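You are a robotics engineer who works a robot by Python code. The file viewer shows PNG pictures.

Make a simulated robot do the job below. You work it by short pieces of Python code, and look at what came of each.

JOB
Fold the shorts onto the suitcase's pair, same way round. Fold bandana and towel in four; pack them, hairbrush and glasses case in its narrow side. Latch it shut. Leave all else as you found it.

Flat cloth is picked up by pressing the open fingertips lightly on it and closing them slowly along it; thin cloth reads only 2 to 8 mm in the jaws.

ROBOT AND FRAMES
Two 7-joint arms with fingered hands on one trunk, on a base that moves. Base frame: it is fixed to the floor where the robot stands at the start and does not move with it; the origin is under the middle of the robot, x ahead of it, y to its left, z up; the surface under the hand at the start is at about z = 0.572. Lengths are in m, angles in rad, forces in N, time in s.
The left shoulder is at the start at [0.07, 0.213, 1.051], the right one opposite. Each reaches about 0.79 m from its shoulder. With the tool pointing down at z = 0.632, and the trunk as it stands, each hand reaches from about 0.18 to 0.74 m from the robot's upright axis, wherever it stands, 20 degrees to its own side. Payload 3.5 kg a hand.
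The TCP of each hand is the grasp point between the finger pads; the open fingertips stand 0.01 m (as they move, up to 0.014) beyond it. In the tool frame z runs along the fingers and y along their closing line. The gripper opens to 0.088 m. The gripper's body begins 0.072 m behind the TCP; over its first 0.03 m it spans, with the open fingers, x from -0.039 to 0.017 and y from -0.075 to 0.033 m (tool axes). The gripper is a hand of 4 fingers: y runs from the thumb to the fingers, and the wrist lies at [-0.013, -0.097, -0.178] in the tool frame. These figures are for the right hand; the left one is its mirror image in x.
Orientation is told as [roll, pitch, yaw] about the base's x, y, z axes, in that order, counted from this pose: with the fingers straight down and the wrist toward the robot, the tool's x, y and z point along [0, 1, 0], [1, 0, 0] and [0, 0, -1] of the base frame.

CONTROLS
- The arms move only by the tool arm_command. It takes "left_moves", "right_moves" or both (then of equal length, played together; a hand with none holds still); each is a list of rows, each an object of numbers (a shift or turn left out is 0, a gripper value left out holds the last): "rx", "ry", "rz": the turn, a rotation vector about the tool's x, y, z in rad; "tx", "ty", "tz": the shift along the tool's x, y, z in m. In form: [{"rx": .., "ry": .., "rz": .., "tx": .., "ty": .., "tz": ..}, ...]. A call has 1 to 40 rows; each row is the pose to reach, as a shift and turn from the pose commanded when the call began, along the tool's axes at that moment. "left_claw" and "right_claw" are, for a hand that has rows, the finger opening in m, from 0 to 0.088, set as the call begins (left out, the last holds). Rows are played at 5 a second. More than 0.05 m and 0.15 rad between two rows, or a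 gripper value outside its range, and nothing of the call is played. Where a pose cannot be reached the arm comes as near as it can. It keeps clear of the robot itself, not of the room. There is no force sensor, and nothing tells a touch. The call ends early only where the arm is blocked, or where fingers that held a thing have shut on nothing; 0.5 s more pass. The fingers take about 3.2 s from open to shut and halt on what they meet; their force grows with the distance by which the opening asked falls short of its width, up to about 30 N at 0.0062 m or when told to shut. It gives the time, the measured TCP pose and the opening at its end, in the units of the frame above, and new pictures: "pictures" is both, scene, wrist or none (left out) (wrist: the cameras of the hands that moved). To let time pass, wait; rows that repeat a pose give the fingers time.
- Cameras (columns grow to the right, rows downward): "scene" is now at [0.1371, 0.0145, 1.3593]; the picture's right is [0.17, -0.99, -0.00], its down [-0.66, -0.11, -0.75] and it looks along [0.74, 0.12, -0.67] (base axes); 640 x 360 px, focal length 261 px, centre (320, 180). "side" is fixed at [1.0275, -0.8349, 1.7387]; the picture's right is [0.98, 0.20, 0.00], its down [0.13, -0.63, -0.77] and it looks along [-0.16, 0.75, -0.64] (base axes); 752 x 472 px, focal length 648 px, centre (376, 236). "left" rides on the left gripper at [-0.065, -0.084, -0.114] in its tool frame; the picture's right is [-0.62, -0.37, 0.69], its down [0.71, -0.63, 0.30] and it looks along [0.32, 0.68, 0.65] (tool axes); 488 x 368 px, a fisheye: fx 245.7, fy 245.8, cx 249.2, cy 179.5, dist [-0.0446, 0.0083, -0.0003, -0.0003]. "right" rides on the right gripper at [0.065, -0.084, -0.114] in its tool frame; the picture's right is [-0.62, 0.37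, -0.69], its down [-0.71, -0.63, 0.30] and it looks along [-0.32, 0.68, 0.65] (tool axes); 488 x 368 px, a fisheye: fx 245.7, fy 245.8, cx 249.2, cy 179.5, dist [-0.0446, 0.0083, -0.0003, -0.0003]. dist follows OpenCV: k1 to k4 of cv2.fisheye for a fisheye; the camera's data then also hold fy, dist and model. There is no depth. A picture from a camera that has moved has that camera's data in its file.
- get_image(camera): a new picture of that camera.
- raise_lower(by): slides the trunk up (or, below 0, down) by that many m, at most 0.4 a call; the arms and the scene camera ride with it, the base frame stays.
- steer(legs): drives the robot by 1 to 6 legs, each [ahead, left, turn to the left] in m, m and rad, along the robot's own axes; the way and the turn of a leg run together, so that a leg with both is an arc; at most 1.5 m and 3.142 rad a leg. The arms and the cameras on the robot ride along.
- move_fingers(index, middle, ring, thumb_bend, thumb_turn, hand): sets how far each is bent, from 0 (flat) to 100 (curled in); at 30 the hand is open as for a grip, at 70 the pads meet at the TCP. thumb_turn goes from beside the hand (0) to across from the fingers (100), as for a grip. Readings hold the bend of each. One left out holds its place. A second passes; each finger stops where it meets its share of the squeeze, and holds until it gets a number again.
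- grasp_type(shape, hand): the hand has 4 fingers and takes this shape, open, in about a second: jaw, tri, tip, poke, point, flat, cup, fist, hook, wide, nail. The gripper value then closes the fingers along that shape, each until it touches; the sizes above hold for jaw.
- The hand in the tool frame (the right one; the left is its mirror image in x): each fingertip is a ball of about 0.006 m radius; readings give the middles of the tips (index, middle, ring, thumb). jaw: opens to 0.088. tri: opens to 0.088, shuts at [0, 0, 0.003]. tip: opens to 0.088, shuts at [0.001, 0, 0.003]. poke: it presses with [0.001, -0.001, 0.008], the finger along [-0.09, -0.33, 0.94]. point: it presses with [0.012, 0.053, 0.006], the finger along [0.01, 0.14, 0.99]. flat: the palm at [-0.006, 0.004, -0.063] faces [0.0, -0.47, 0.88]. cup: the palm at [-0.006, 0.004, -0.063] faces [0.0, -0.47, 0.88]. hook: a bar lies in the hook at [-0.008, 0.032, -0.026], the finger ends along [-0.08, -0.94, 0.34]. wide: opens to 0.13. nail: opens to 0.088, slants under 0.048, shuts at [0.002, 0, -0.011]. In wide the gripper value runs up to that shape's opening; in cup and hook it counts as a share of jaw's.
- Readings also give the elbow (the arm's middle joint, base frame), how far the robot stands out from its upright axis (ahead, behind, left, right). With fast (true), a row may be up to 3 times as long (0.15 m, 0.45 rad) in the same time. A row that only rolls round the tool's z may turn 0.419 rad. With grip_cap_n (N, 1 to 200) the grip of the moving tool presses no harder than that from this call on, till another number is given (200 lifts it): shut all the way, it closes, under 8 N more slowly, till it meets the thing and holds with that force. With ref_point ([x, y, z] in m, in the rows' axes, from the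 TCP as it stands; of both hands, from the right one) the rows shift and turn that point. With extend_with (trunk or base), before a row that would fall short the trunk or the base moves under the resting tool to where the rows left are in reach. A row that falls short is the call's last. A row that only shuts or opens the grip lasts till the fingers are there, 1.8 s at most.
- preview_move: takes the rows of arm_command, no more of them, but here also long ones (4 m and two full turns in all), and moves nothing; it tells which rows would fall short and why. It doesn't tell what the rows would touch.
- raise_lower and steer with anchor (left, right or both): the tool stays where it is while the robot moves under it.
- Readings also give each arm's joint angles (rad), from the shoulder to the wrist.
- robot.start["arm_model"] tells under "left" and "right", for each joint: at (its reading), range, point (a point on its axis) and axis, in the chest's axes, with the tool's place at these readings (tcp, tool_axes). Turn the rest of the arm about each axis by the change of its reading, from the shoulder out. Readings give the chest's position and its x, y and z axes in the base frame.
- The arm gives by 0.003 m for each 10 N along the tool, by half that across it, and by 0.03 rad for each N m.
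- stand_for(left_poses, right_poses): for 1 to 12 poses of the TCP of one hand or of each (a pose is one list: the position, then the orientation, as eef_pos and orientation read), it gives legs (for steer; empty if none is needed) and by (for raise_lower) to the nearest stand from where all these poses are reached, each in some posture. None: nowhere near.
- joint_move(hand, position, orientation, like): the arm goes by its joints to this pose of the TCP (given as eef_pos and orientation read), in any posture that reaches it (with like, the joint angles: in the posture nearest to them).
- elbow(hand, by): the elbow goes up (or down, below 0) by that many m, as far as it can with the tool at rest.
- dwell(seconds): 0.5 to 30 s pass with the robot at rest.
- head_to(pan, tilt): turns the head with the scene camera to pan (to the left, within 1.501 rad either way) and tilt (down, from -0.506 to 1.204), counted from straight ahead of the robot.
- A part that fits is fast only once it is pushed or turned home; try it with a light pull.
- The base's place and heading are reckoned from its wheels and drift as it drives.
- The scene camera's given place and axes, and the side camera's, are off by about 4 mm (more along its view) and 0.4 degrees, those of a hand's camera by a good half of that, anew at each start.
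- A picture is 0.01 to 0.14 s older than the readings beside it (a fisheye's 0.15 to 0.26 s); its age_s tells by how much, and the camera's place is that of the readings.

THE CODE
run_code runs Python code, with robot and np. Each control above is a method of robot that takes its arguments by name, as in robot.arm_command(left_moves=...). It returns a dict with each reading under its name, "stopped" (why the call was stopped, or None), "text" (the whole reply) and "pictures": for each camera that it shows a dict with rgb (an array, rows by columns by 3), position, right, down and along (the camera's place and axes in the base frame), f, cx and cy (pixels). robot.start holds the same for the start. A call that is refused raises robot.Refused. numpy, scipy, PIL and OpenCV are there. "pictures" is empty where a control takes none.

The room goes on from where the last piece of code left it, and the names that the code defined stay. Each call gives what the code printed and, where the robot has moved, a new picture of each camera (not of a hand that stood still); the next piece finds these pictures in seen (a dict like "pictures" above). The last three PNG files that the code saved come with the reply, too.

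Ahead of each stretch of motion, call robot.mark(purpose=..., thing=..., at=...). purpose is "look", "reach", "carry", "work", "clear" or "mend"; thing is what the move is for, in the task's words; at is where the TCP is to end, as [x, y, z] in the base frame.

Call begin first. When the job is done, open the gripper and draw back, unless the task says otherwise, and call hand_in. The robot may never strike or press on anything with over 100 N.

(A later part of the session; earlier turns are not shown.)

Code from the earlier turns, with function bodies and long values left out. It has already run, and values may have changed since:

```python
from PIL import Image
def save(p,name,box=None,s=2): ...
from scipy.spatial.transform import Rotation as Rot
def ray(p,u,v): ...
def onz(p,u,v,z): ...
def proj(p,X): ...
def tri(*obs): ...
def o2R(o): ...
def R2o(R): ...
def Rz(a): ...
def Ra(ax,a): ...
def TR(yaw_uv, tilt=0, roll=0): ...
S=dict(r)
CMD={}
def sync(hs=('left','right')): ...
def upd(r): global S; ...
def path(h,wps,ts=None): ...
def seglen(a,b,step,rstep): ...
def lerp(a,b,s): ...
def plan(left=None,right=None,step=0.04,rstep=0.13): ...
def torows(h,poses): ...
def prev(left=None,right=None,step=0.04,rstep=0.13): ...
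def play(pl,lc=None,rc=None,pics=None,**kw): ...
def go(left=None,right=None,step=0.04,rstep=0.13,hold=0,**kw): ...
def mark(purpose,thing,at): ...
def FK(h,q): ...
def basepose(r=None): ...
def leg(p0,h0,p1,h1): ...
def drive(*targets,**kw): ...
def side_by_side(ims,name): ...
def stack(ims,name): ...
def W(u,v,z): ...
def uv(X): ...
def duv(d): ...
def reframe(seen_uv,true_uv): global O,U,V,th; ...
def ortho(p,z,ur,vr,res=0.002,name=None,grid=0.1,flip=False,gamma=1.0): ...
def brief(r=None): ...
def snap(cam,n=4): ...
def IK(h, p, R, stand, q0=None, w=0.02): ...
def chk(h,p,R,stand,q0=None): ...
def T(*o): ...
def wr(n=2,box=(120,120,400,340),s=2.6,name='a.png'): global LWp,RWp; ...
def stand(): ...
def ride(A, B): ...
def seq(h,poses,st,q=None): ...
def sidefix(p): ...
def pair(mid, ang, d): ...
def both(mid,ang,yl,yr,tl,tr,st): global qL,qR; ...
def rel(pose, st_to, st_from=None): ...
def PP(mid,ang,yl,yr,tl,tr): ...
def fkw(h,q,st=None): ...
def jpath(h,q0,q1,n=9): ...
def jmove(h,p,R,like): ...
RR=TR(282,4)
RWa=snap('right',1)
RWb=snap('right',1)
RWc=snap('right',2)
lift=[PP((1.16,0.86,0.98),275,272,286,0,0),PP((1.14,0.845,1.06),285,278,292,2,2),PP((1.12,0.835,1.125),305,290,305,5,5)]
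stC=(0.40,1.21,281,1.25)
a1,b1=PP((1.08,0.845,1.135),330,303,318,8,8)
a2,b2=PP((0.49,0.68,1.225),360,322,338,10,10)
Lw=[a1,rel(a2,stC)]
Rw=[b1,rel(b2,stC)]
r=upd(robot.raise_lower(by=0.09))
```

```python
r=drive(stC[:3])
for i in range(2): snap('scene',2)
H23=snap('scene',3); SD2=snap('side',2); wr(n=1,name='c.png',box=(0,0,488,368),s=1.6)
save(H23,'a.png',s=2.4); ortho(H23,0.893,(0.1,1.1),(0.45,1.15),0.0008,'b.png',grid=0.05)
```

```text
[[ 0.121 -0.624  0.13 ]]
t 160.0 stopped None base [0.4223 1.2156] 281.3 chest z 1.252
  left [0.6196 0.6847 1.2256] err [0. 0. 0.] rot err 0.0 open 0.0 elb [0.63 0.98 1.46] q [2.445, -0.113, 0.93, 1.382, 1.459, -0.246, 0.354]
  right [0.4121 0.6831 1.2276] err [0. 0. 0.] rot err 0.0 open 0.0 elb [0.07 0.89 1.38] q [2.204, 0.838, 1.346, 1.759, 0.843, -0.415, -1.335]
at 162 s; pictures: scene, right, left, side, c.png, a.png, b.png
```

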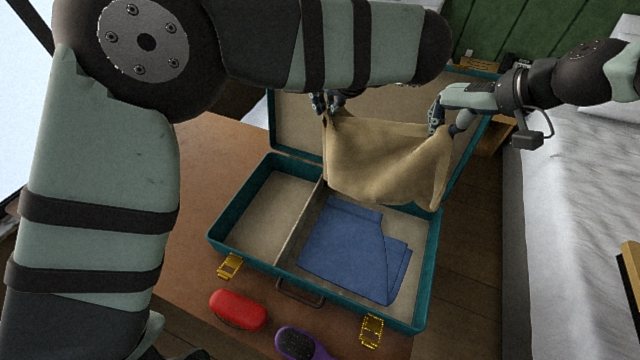

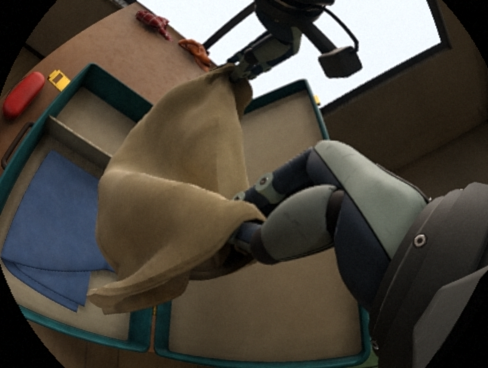

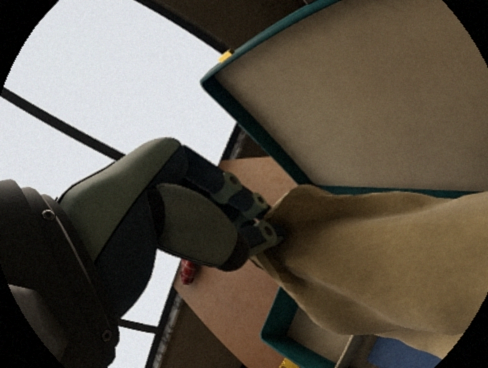

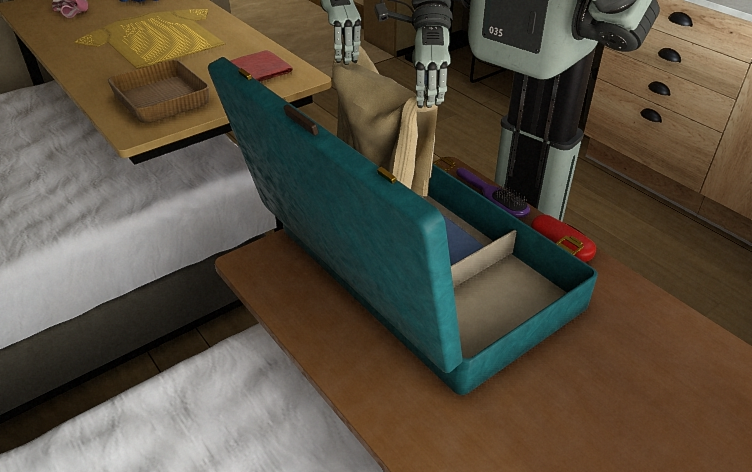

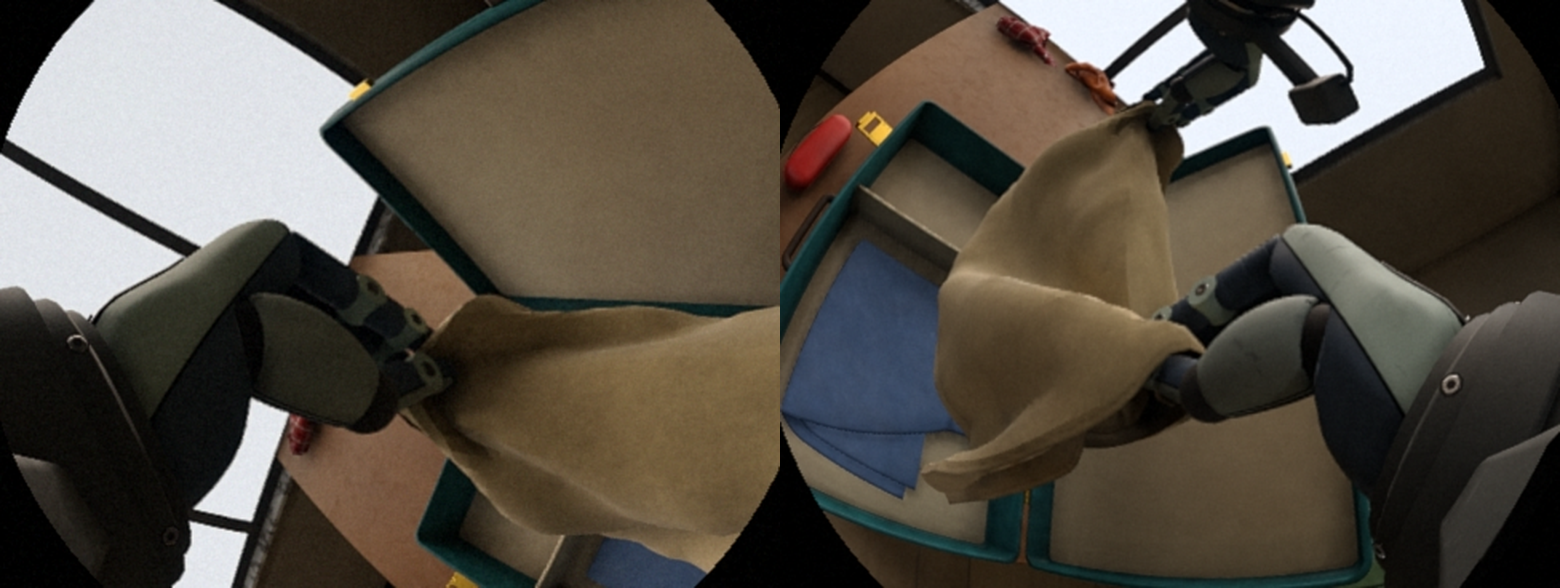

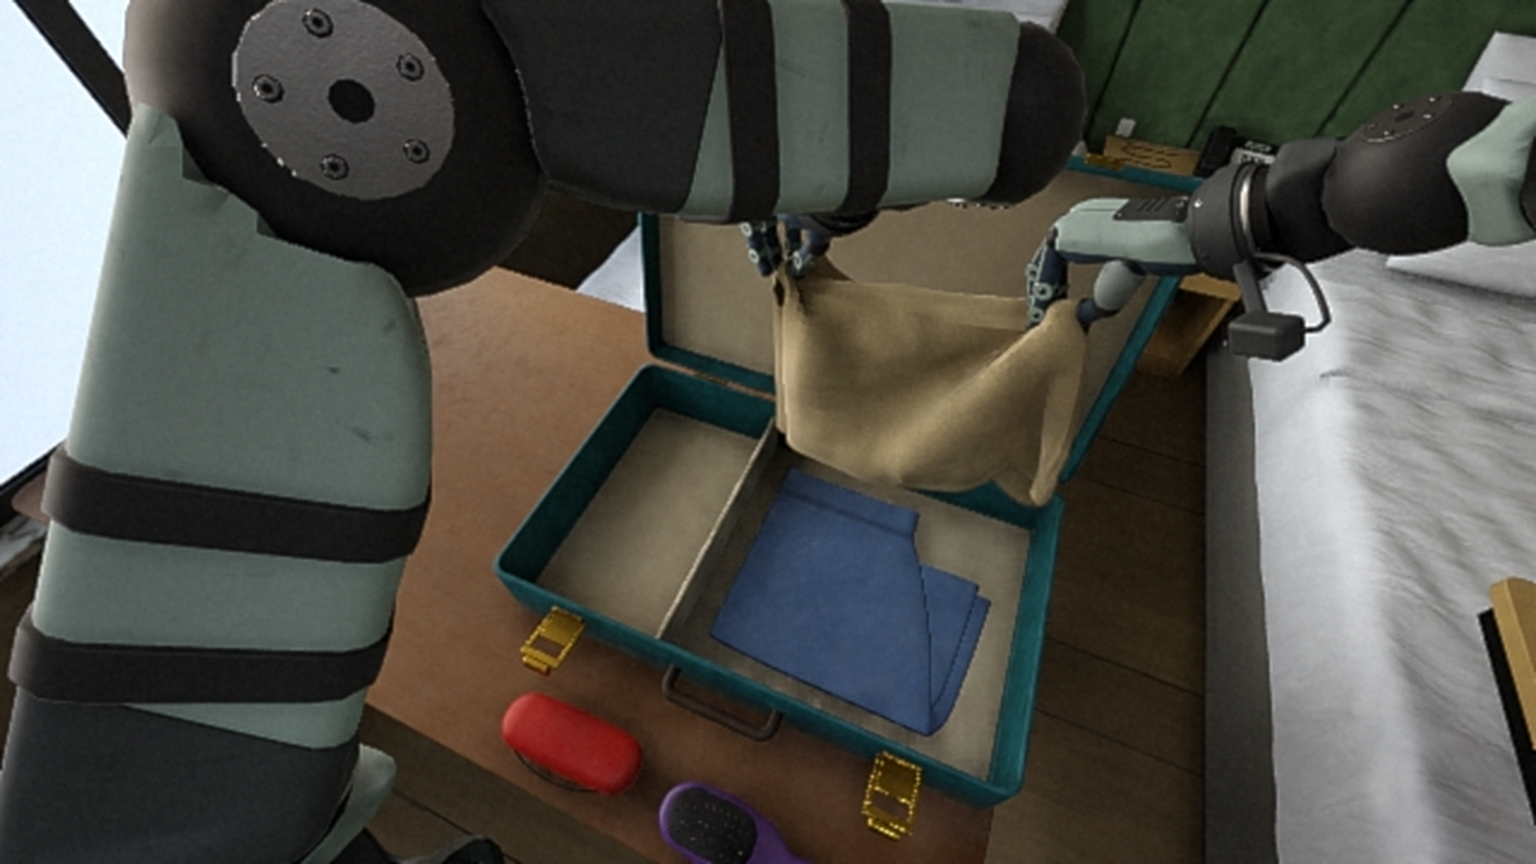

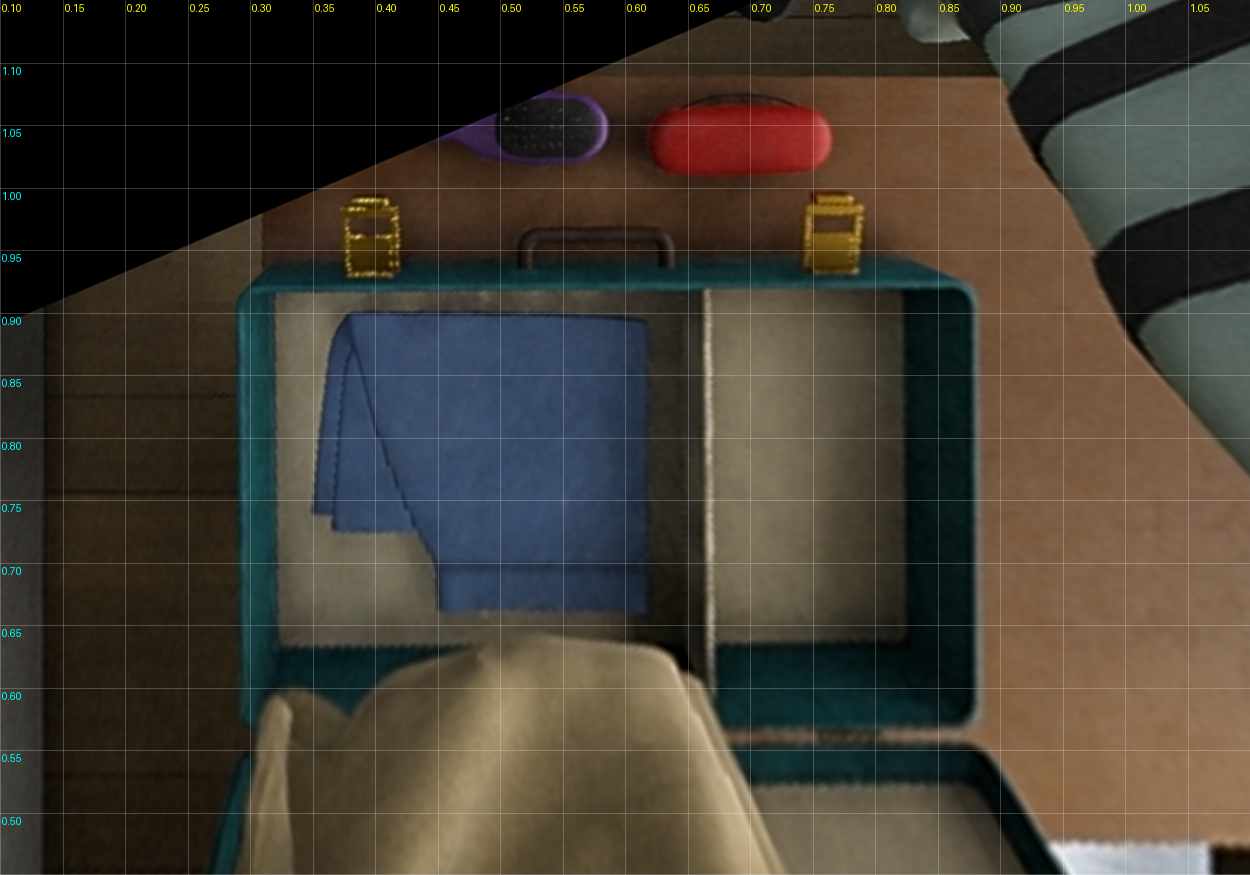

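```python
print('outer hem corner',T((H23,1040/2.4,502/2.4),(RWp,(922-781)/1.6,468/1.6)))
print('hem mid',T((H23,890/2.4,480/2.4),(RWp,(938-781)/1.6,300/1.6)))
SDf=sidefix(SD2)
print('case corner',T((H23,497/2.4,568/2.4),(SDf,597,272)),'rear',T((H23,643/2.4,368/2.4),(SDf,462,361)))
print('divider front top',T((H23,660/2.4,636/2.4),(SDf,516,231)))
print('blue corners',[uv(onz(H23,a/2.4,b/2.4,0.818)).round(3) for a,b in [(792,469),(918,514),(712,633),(932,735),(990,601)]])
for p in (LWp,RWp): print(uv(p['position']))
dr=[((0.505,0.61,1.14),10),((0.505,0.60,1.105),8),((0.505,0.625,1.075),6),((0.505,0.65,1.03),4),((0.505,0.70,0.99),2),((0.505,0.765,0.945),0),((0.505,0.83,0.895),0),((0.505,0.865,0.858),0)]
DR=[PP(m,360,322+(8 if m[2]<0.95 else 0),338,t,t) for m,t in dr]
prev(left=[a for a,b in DR],right=[b for a,b in DR])
```

```text
outer hem corner (array([0.3617, 0.7343, 1.0839]), array([0.0022, 0.0022]))
hem mid (array([0.4852, 0.7506, 1.0627]), array([0.0012, 0.0012]))
case corner (array([0.8692, 0.9189, 0.8918]), array([0.0017, 0.0017])) rear (array([0.8721, 0.5727, 0.8885]), array([0.0098, 0.0098]))
divider front top (array([0.6702, 0.91  , 0.8684]), array([0.0011, 0.0011]))
blue corners [array([0.631, 0.613, 0.818]), array([0.449, 0.615, 0.818]), array([0.63 , 0.869, 0.818]), array([0.364, 0.875, 0.818]), array([0.336, 0.7  , 0.818])]
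[0.5002 0.6954 1.3224]
[0.3399 0.7812 1.323 ]
every row is in reach
left fingertips at the last pose, as now bent (base frame): [[0.983, 0.237, 0.855], [0.996, 0.243, 0.854], [1.009, 0.247, 0.858], [0.982, 0.249, 0.856]]
right fingertips at the last pose, as now bent (base frame): [[0.842, 0.385, 0.855], [0.829, 0.379, 0.853], [0.814, 0.377, 0.858], [0.833, 0.393, 0.856]]
at 163 s; pictures: scene, side
```

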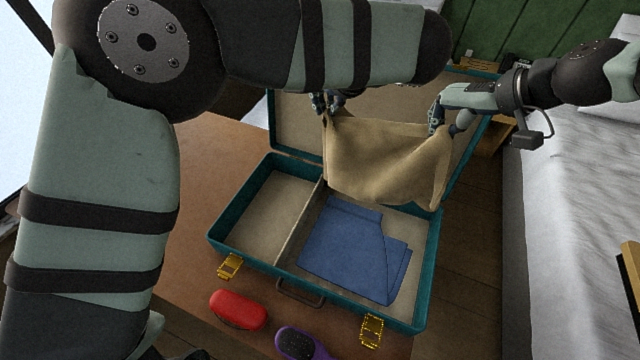

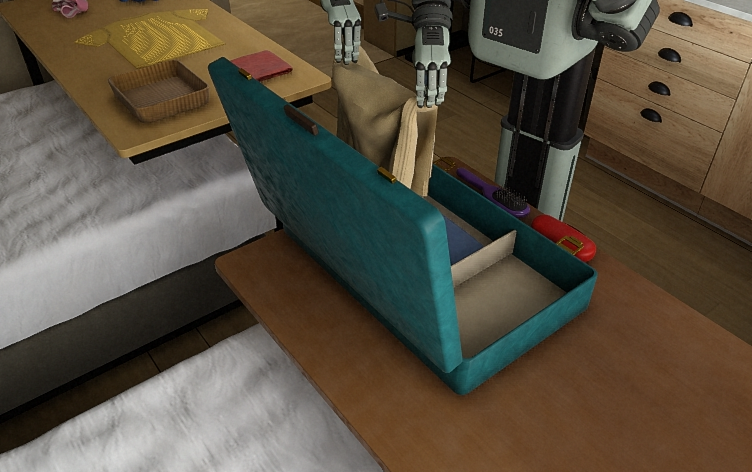

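```python
for nm,px,pin in (('fold corner',(697,353),W(1.124,0.857,1.2245)),('outer corner',(621,278),W(0.919,0.885,1.226))):
    o,dd=ray(SDf,*px)
    for z in (0.93,0.945,0.96,0.975):
        X=o+dd*(z-o[2])/dd[2]; print(nm,duv(X-pin).round(3),round(np.linalg.norm(X-pin),3))
```

```text
fold corner [-0.018 -0.009 -0.294] 0.295
fold corner [-0.014 -0.024 -0.28 ] 0.281
fold corner [-0.01  -0.04  -0.264] 0.268
fold corner [-0.006 -0.055 -0.249] 0.255
outer corner [ 0.006  0.013 -0.296] 0.296
outer corner [ 0.014 -0.003 -0.281] 0.281
outer corner [ 0.021 -0.019 -0.266] 0.268
outer corner [ 0.029 -0.035 -0.251] 0.255
at 163 s; pictures: none, as the robot has not moved
```

```python
mark('carry','shorts',W(0.40,0.865,0.858))
dr=[((0.503,0.63,1.15),10),((0.503,0.625,1.095),8),((0.503,0.648,1.068),6),((0.503,0.67,1.03),4),((0.503,0.70,0.99),2),((0.503,0.765,0.945),0)]
DR=[PP(m,360,322+(4 if m[2]<0.95 else 0),338,t,t) for m,t in dr]
go(left=[a for a,b in DR],right=[b for a,b in DR],step=0.025); brief()
H24=snap('scene',2); save(H24,'a.png',box=(180,120,480,360),s=4); wr(n=1,name='c.png',box=(0,0,488,368),s=1.6)
```

```text
t 166.5 stopped None base [0.4223 1.2156] 281.3 chest z 1.2505
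  left [0.6072 0.7643 0.9454] err [-0.8 -0.7  0.4] rot err 0.3 open 0.0 elb [0.64 0.91 1.35] q [1.991, -0.154, 0.752, 1.784, 1.201, 0.086, 1.038]
  right [0.4    0.7659 0.9459] err [2.  0.9 0.9] rot err 0.4 open 0.0 elb [0.06 0.86 1.27] q [1.714, 0.88, 1.075, 2.091, 0.534, 0.199, -1.489]
at 167 s; pictures: scene, right, left, side, a.png, c.png
```

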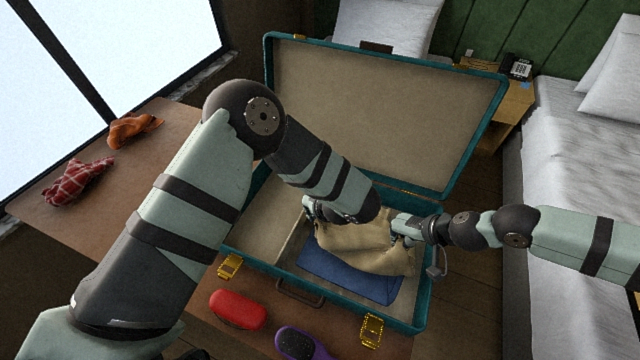

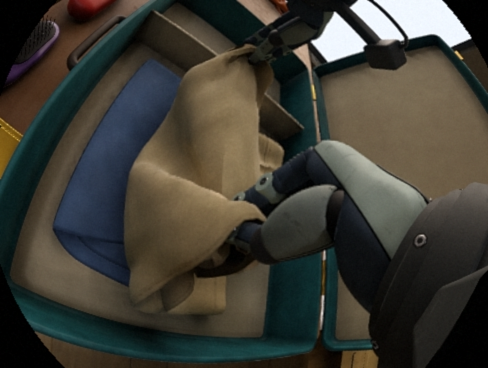

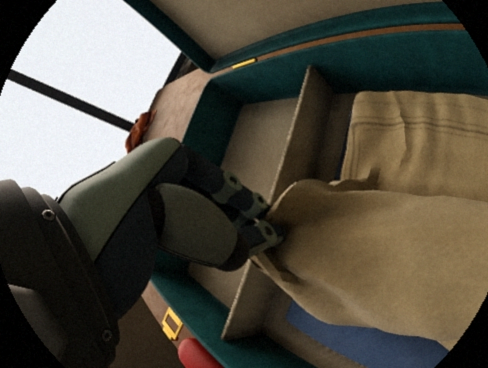

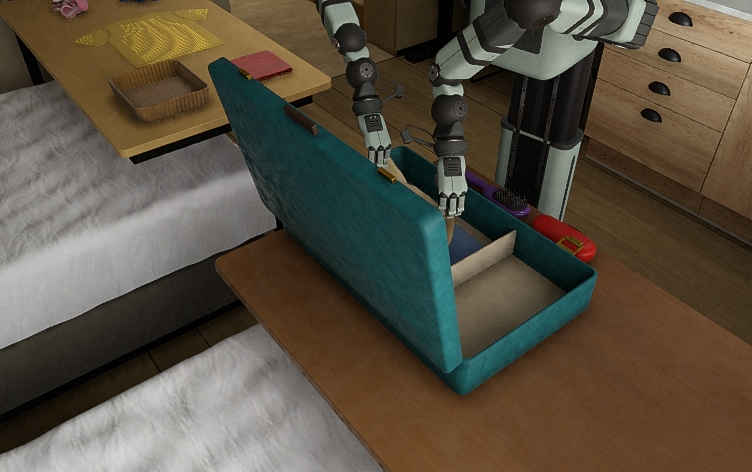

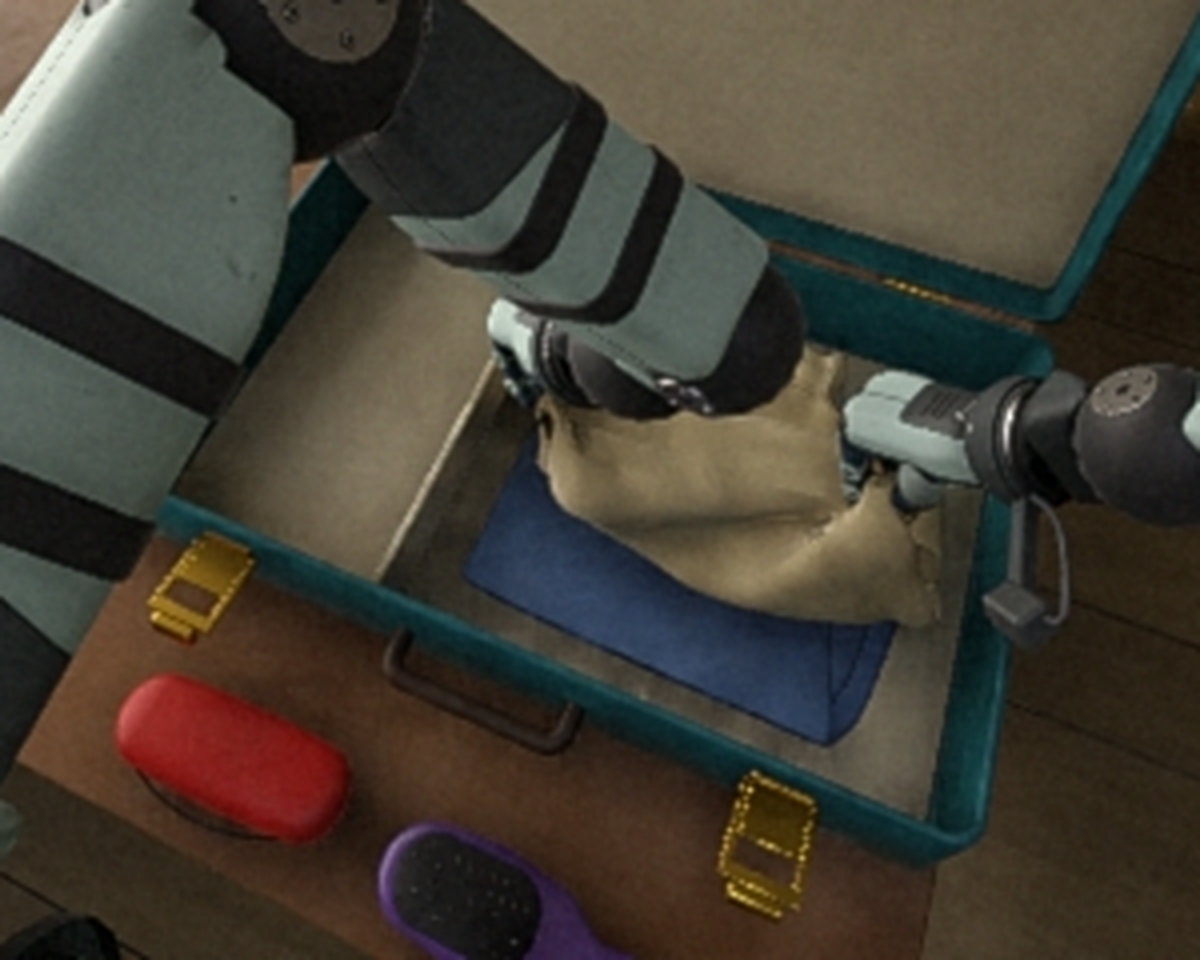

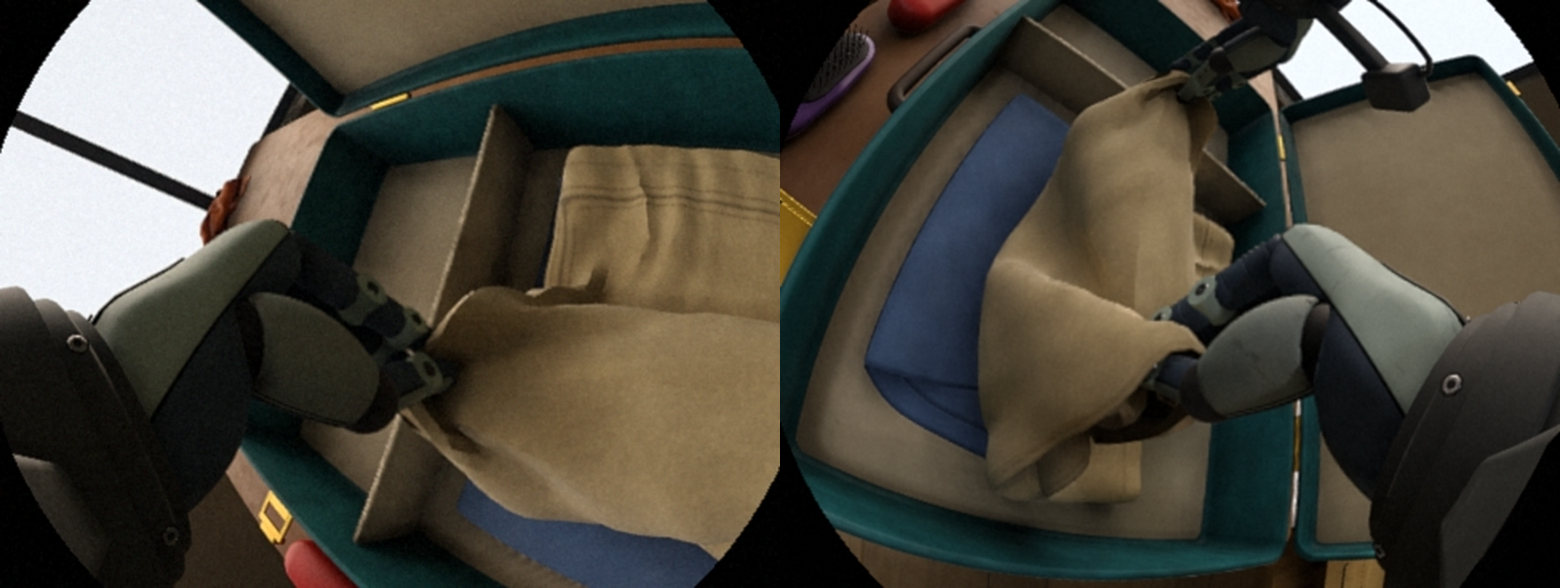

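```python
dr=[((0.503,0.815,0.912),0),((0.503,0.85,0.878),0),((0.503,0.858,0.858),0)]
DR=[PP(m,360,330,340,t,t) for m,t in dr]
go(left=[a for a,b in DR],right=[b for a,b in DR],step=0.02); brief()
H25=snap('scene',2); save(H25,'a.png',box=(180,120,480,360),s=4); wr(n=1,name='c.png',box=(0,0,488,368),s=1.6)
ortho(LWp,0.828,(0.28,0.72),(0.54,0.94),0.0006,'b.png',grid=0.05)
```

```text
t 168.7 stopped None base [0.4223 1.2156] 281.3 chest z 1.2526
  left [0.6075 0.8576 0.8589] err [-0.5 -0.4  0.9] rot err 0.4 open 0.0 elb [0.61 0.9  1.28] q [1.735, -0.244, 0.672, 1.937, 1.274, 0.279, 1.445]
  right [0.3998 0.8572 0.8591] err [ 1.8 -0.8  1.1] rot err 0.3 open 0.0 elb [0.06 0.86 1.2 ] q [1.414, 0.869, 0.96, 2.203, 0.253, 0.508, -1.742]
at 169 s; pictures: scene, right, left, side, a.png, c.png, b.png
```

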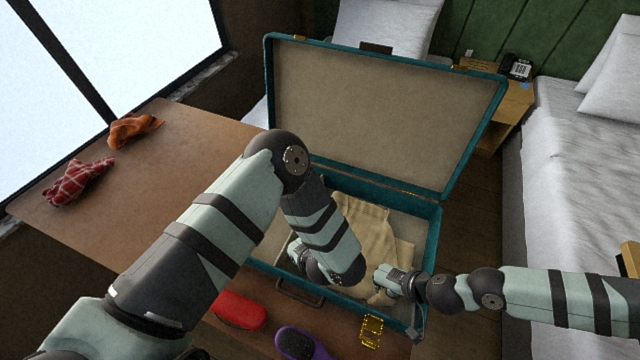

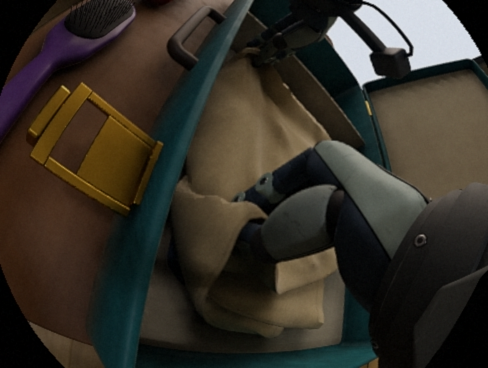

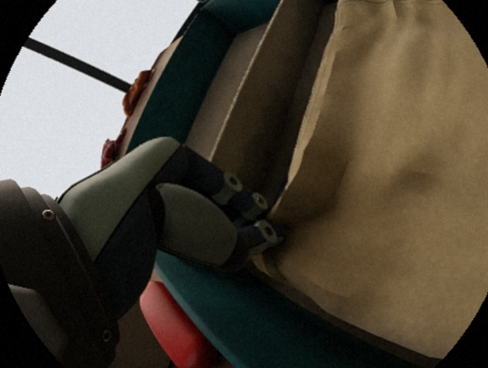

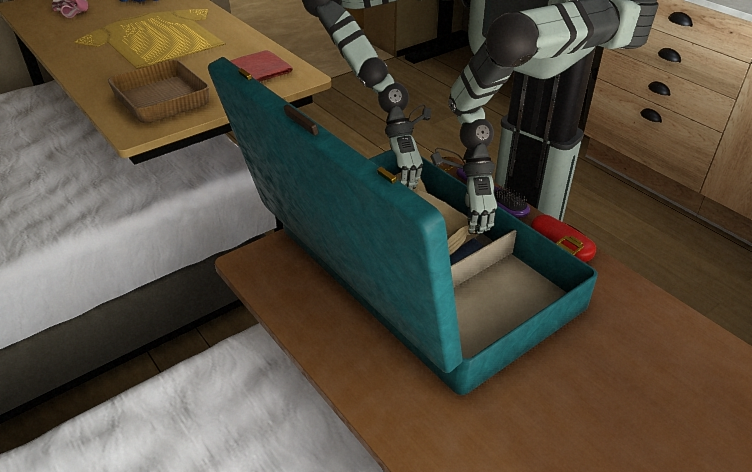

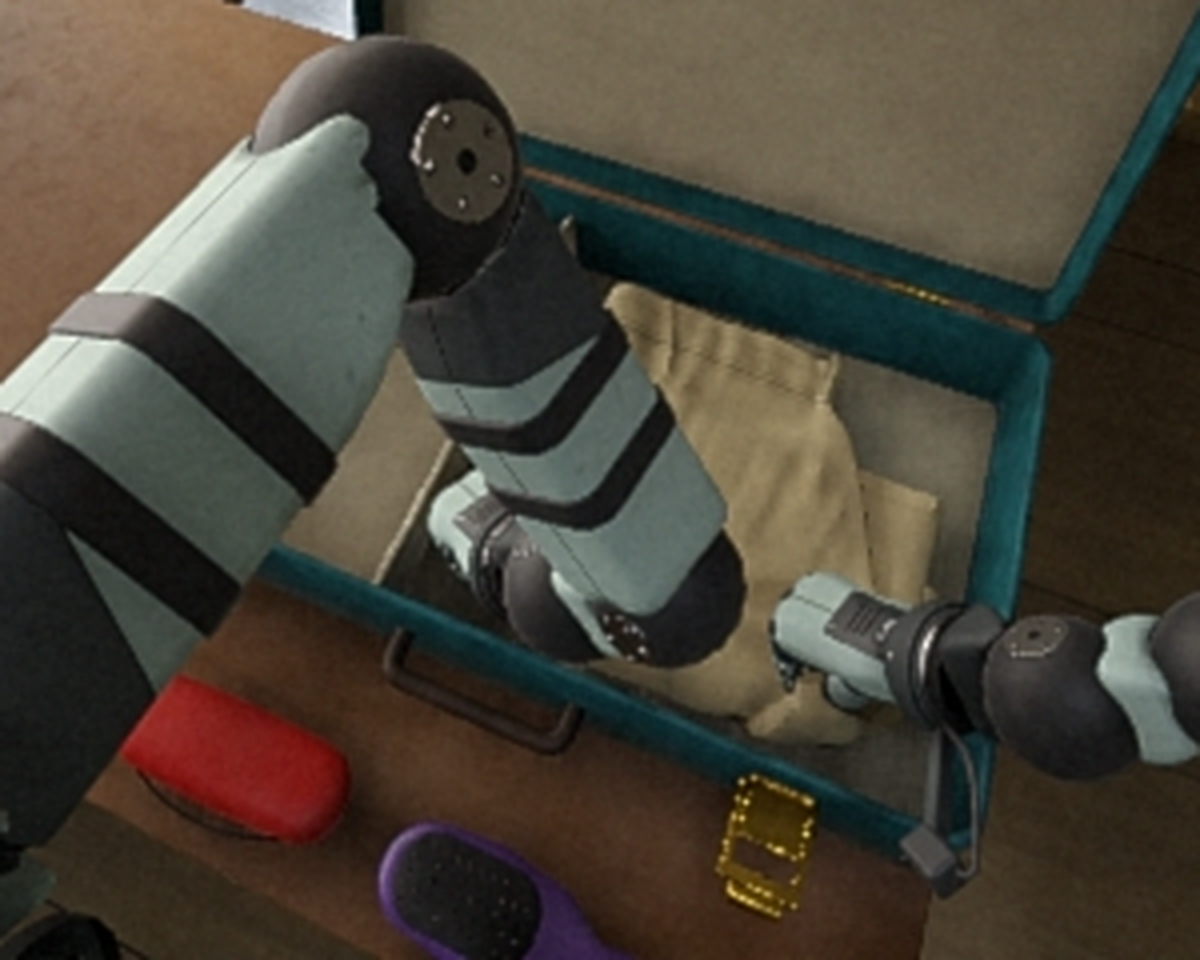

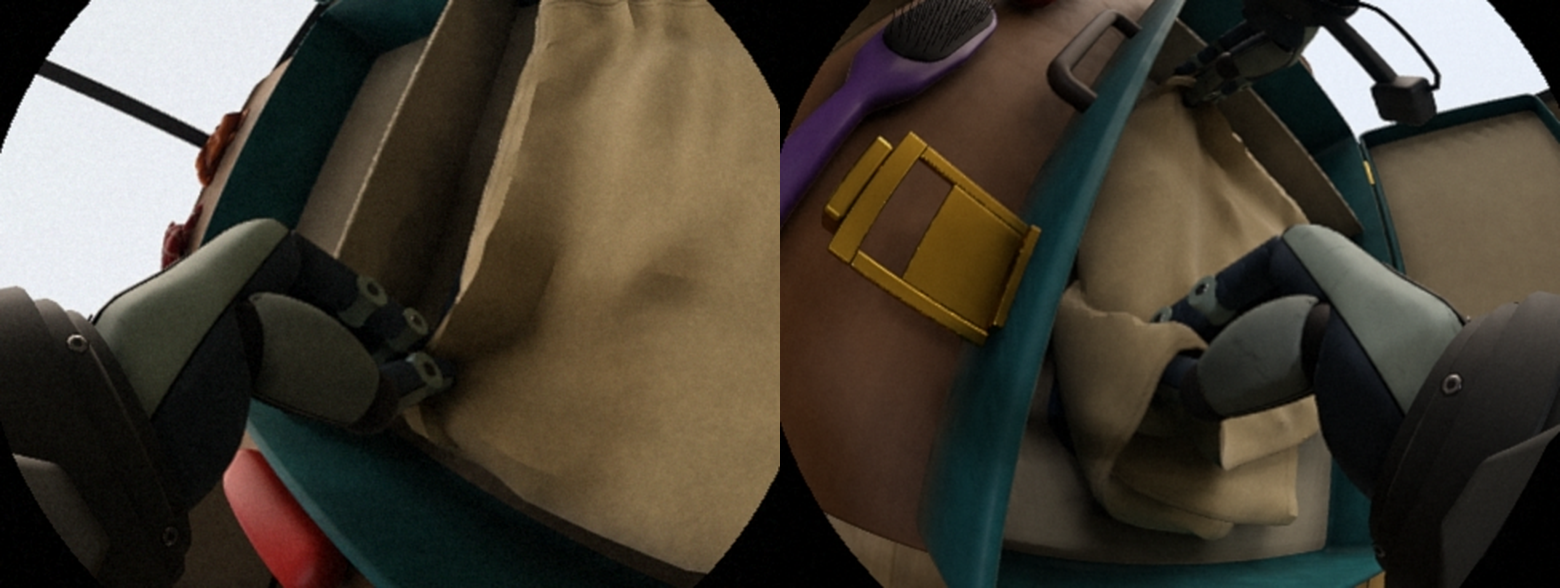

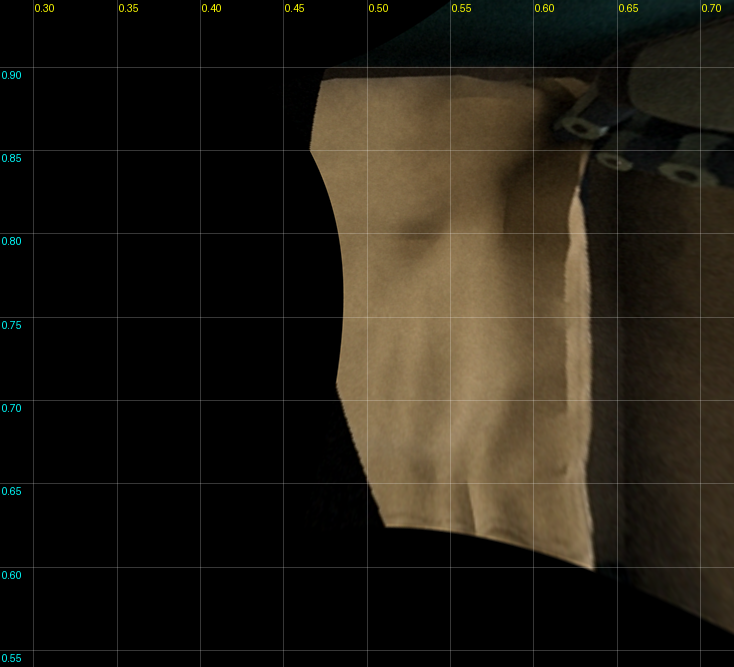

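```python
mark('clear','shorts',W(0.37,0.86,0.98))
go(left=[CMD['left']],right=[CMD['right']],lc=0.024,rc=0.03)
Lw=[(W(0.615,0.855,0.885),TR(330)),(W(0.64,0.84,0.94),TR(320)),(W(0.72,0.80,1.0),TR(295))]
Rw=[(W(0.378,0.86,0.878),TR(340)),(W(0.36,0.86,0.94),TR(330)),(W(0.30,0.84,1.0),TR(300))]
prev(left=Lw,right=Rw)
go(left=Lw,right=Rw,step=[0.012,0.03,0.04]); brief()
H26=snap('scene',4); wr(n=2,name='c.png',box=(0,0,488,368),s=1.6); ortho(H26,0.83,(0.25,0.9),(0.52,1.0),0.0006,'b.png',grid=0.05)
```

```text
right hand would fall short: row 5, 6, 7, 8 (row 5: joint 4 at its end (1 is at the shoulder); short by 0.018 m and 0.105 rad; the last pose is in reach with the trunk moved by -0.25 m; with extend_with the robot looks for a place from which the rows are in reach)
left fingertips at the last pose, as now bent (base frame): [[1.011, 0.101, 0.997], [1.025, 0.096, 0.997], [1.038, 0.091, 1.0], [1.028, 0.134, 0.998]]
right fingertips at the last pose, as now bent (base frame): [[0.747, 0.414, 0.997], [0.733, 0.417, 0.997], [0.719, 0.42, 1.0], [0.752, 0.457, 0.998]]
t 173.0 stopped None base [0.4223 1.2156] 281.3 chest z 1.2481
  left [0.6738 0.8251 0.9638] err [-46.2  25.1 -36.2] rot err 14.9 open 0.0239 elb [0.71 0.94 1.39] q [2.162, 0.103, 0.627, 2.25, 1.042, 0.415, 0.881]
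  right [0.3514 0.8558 0.9517] err [ 51.4  15.8 -48.3] rot err 24.0 open 0.0313 elb [0.01 0.9  1.25] q [1.71, 1.112, 1.047, 2.527, 0.651, 0.595, -1.232]
at 173 s; pictures: scene, right, left, side, c.png, b.png
```

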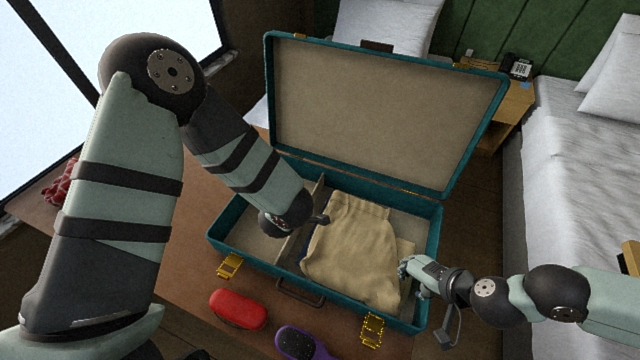

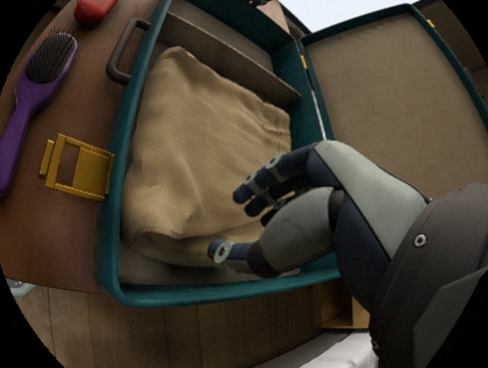

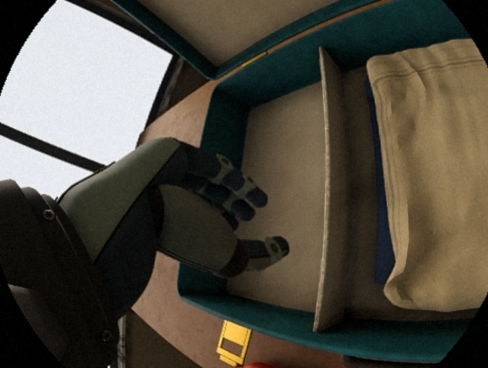

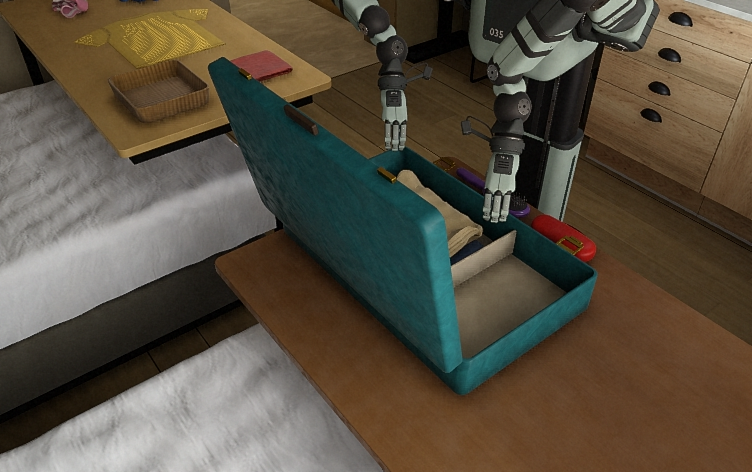

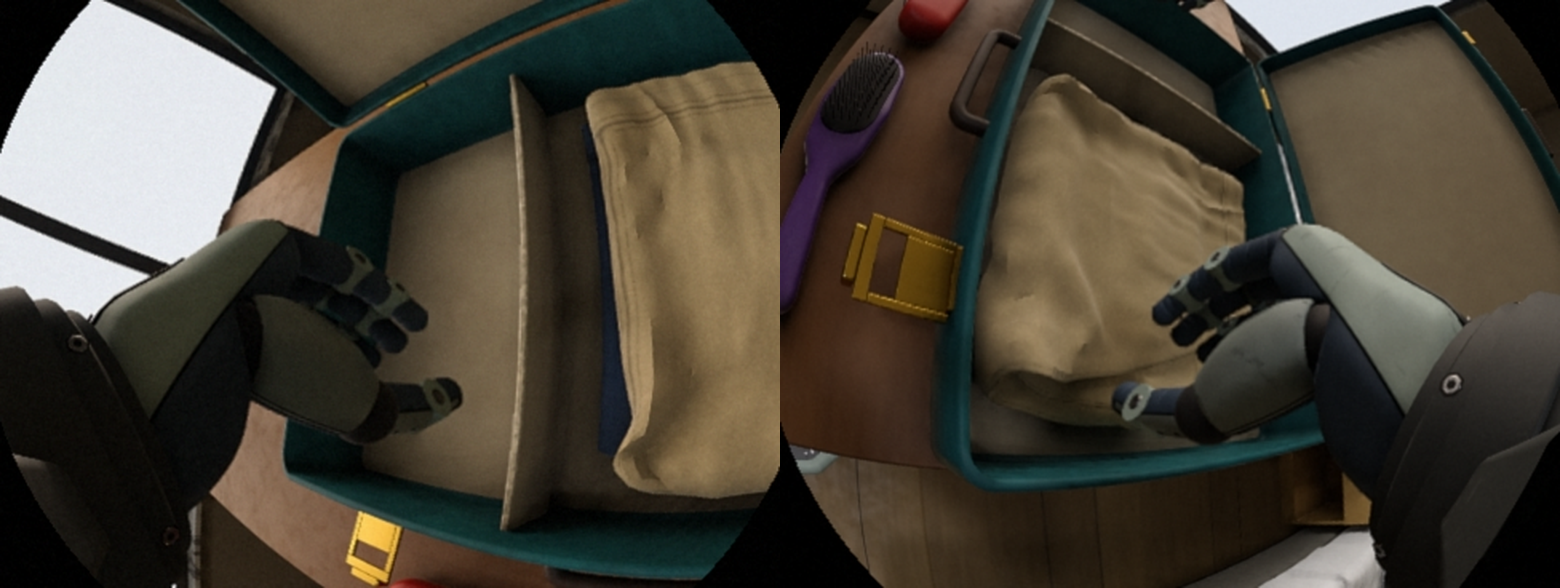

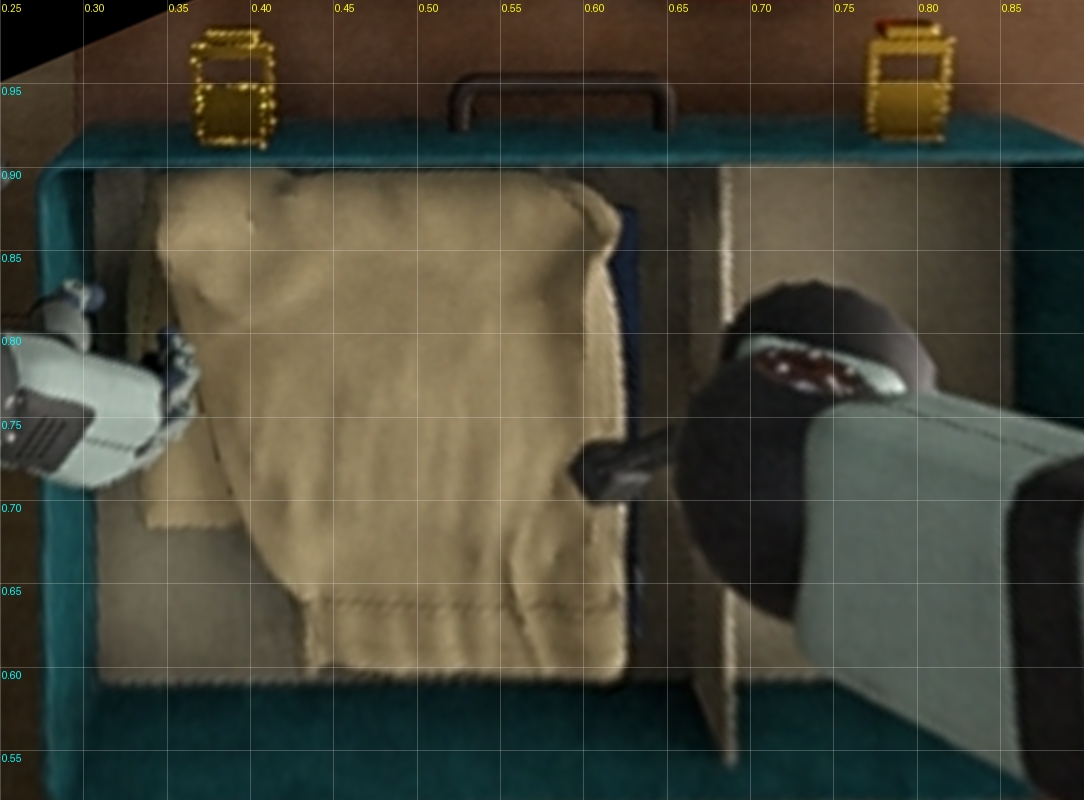

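```python
sync()
def go(left=None,right=None,step=0.04,rstep=0.13,hold=0,check=True,**kw):
    pl=plan(left,right,step,rstep)
    if check and max(np.linalg.norm(v[-1][0]-CMD[h][0])+Rot.from_matrix(v[-1][1].T@CMD[h][1]).magnitude()*0.2+len(v)*0.001 for h,v in pl.items())>0.03:
        pp=pl if max(len(v) for v in pl.values())<=40 else plan(left,right,0.12,0.4)
        t=robot.preview_move(**{h+'_moves':torows(h,v) for h,v in pp.items()})['text']
        if 'fall short' in t: raise RuntimeError(t.split('\nleft fingertips')[0].split('\nright fingertips')[0])
    for v in pl.values(): v+= [v[-1]]*hold
    r=play(pl,**kw)
    for h in pl:
        if np.linalg.norm(np.array(S[h+'_eef_pos'])-CMD[h][0])>0.02: print('OFF TARGET',h); brief(); sync([h])
    return r
mark('reach','bandana and towel',W(1.35,0.93,0.96))
r=drive((1.12,1.33,281))
r=upd(robot.head_to(pan=0.3,tilt=0.95))
H27=snap('scene',4); LW16=snap('left',4); RW16=snap('right',4)
ortho(H27,0.797,(0.6,1.7),(0.35,1.15),0.001,'a.png'); save(LW16,'b.png',s=3); save(RW16,'c.png',s=3)
```

```text
[[ 0.023  0.707 -0.006]]
t 177.2 stopped None base [1.1261 1.3394] 282.1 chest z 1.2479
  left [1.3804 0.9503 0.9641] err [0. 0. 0.] rot err 0.0 open 0.0239 elb [1.42 1.07 1.39] q [2.162, 0.103, 0.627, 2.25, 1.042, 0.415, 0.881]
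  right [1.0569 0.9789 0.9511] err [0. 0. 0.] rot err 0.0 open 0.0313 elb [0.72 1.02 1.25] q [1.71, 1.114, 1.047, 2.525, 0.649, 0.592, -1.237]
at 178 s; pictures: scene, right, left, side, a.png, b.png, c.png
```

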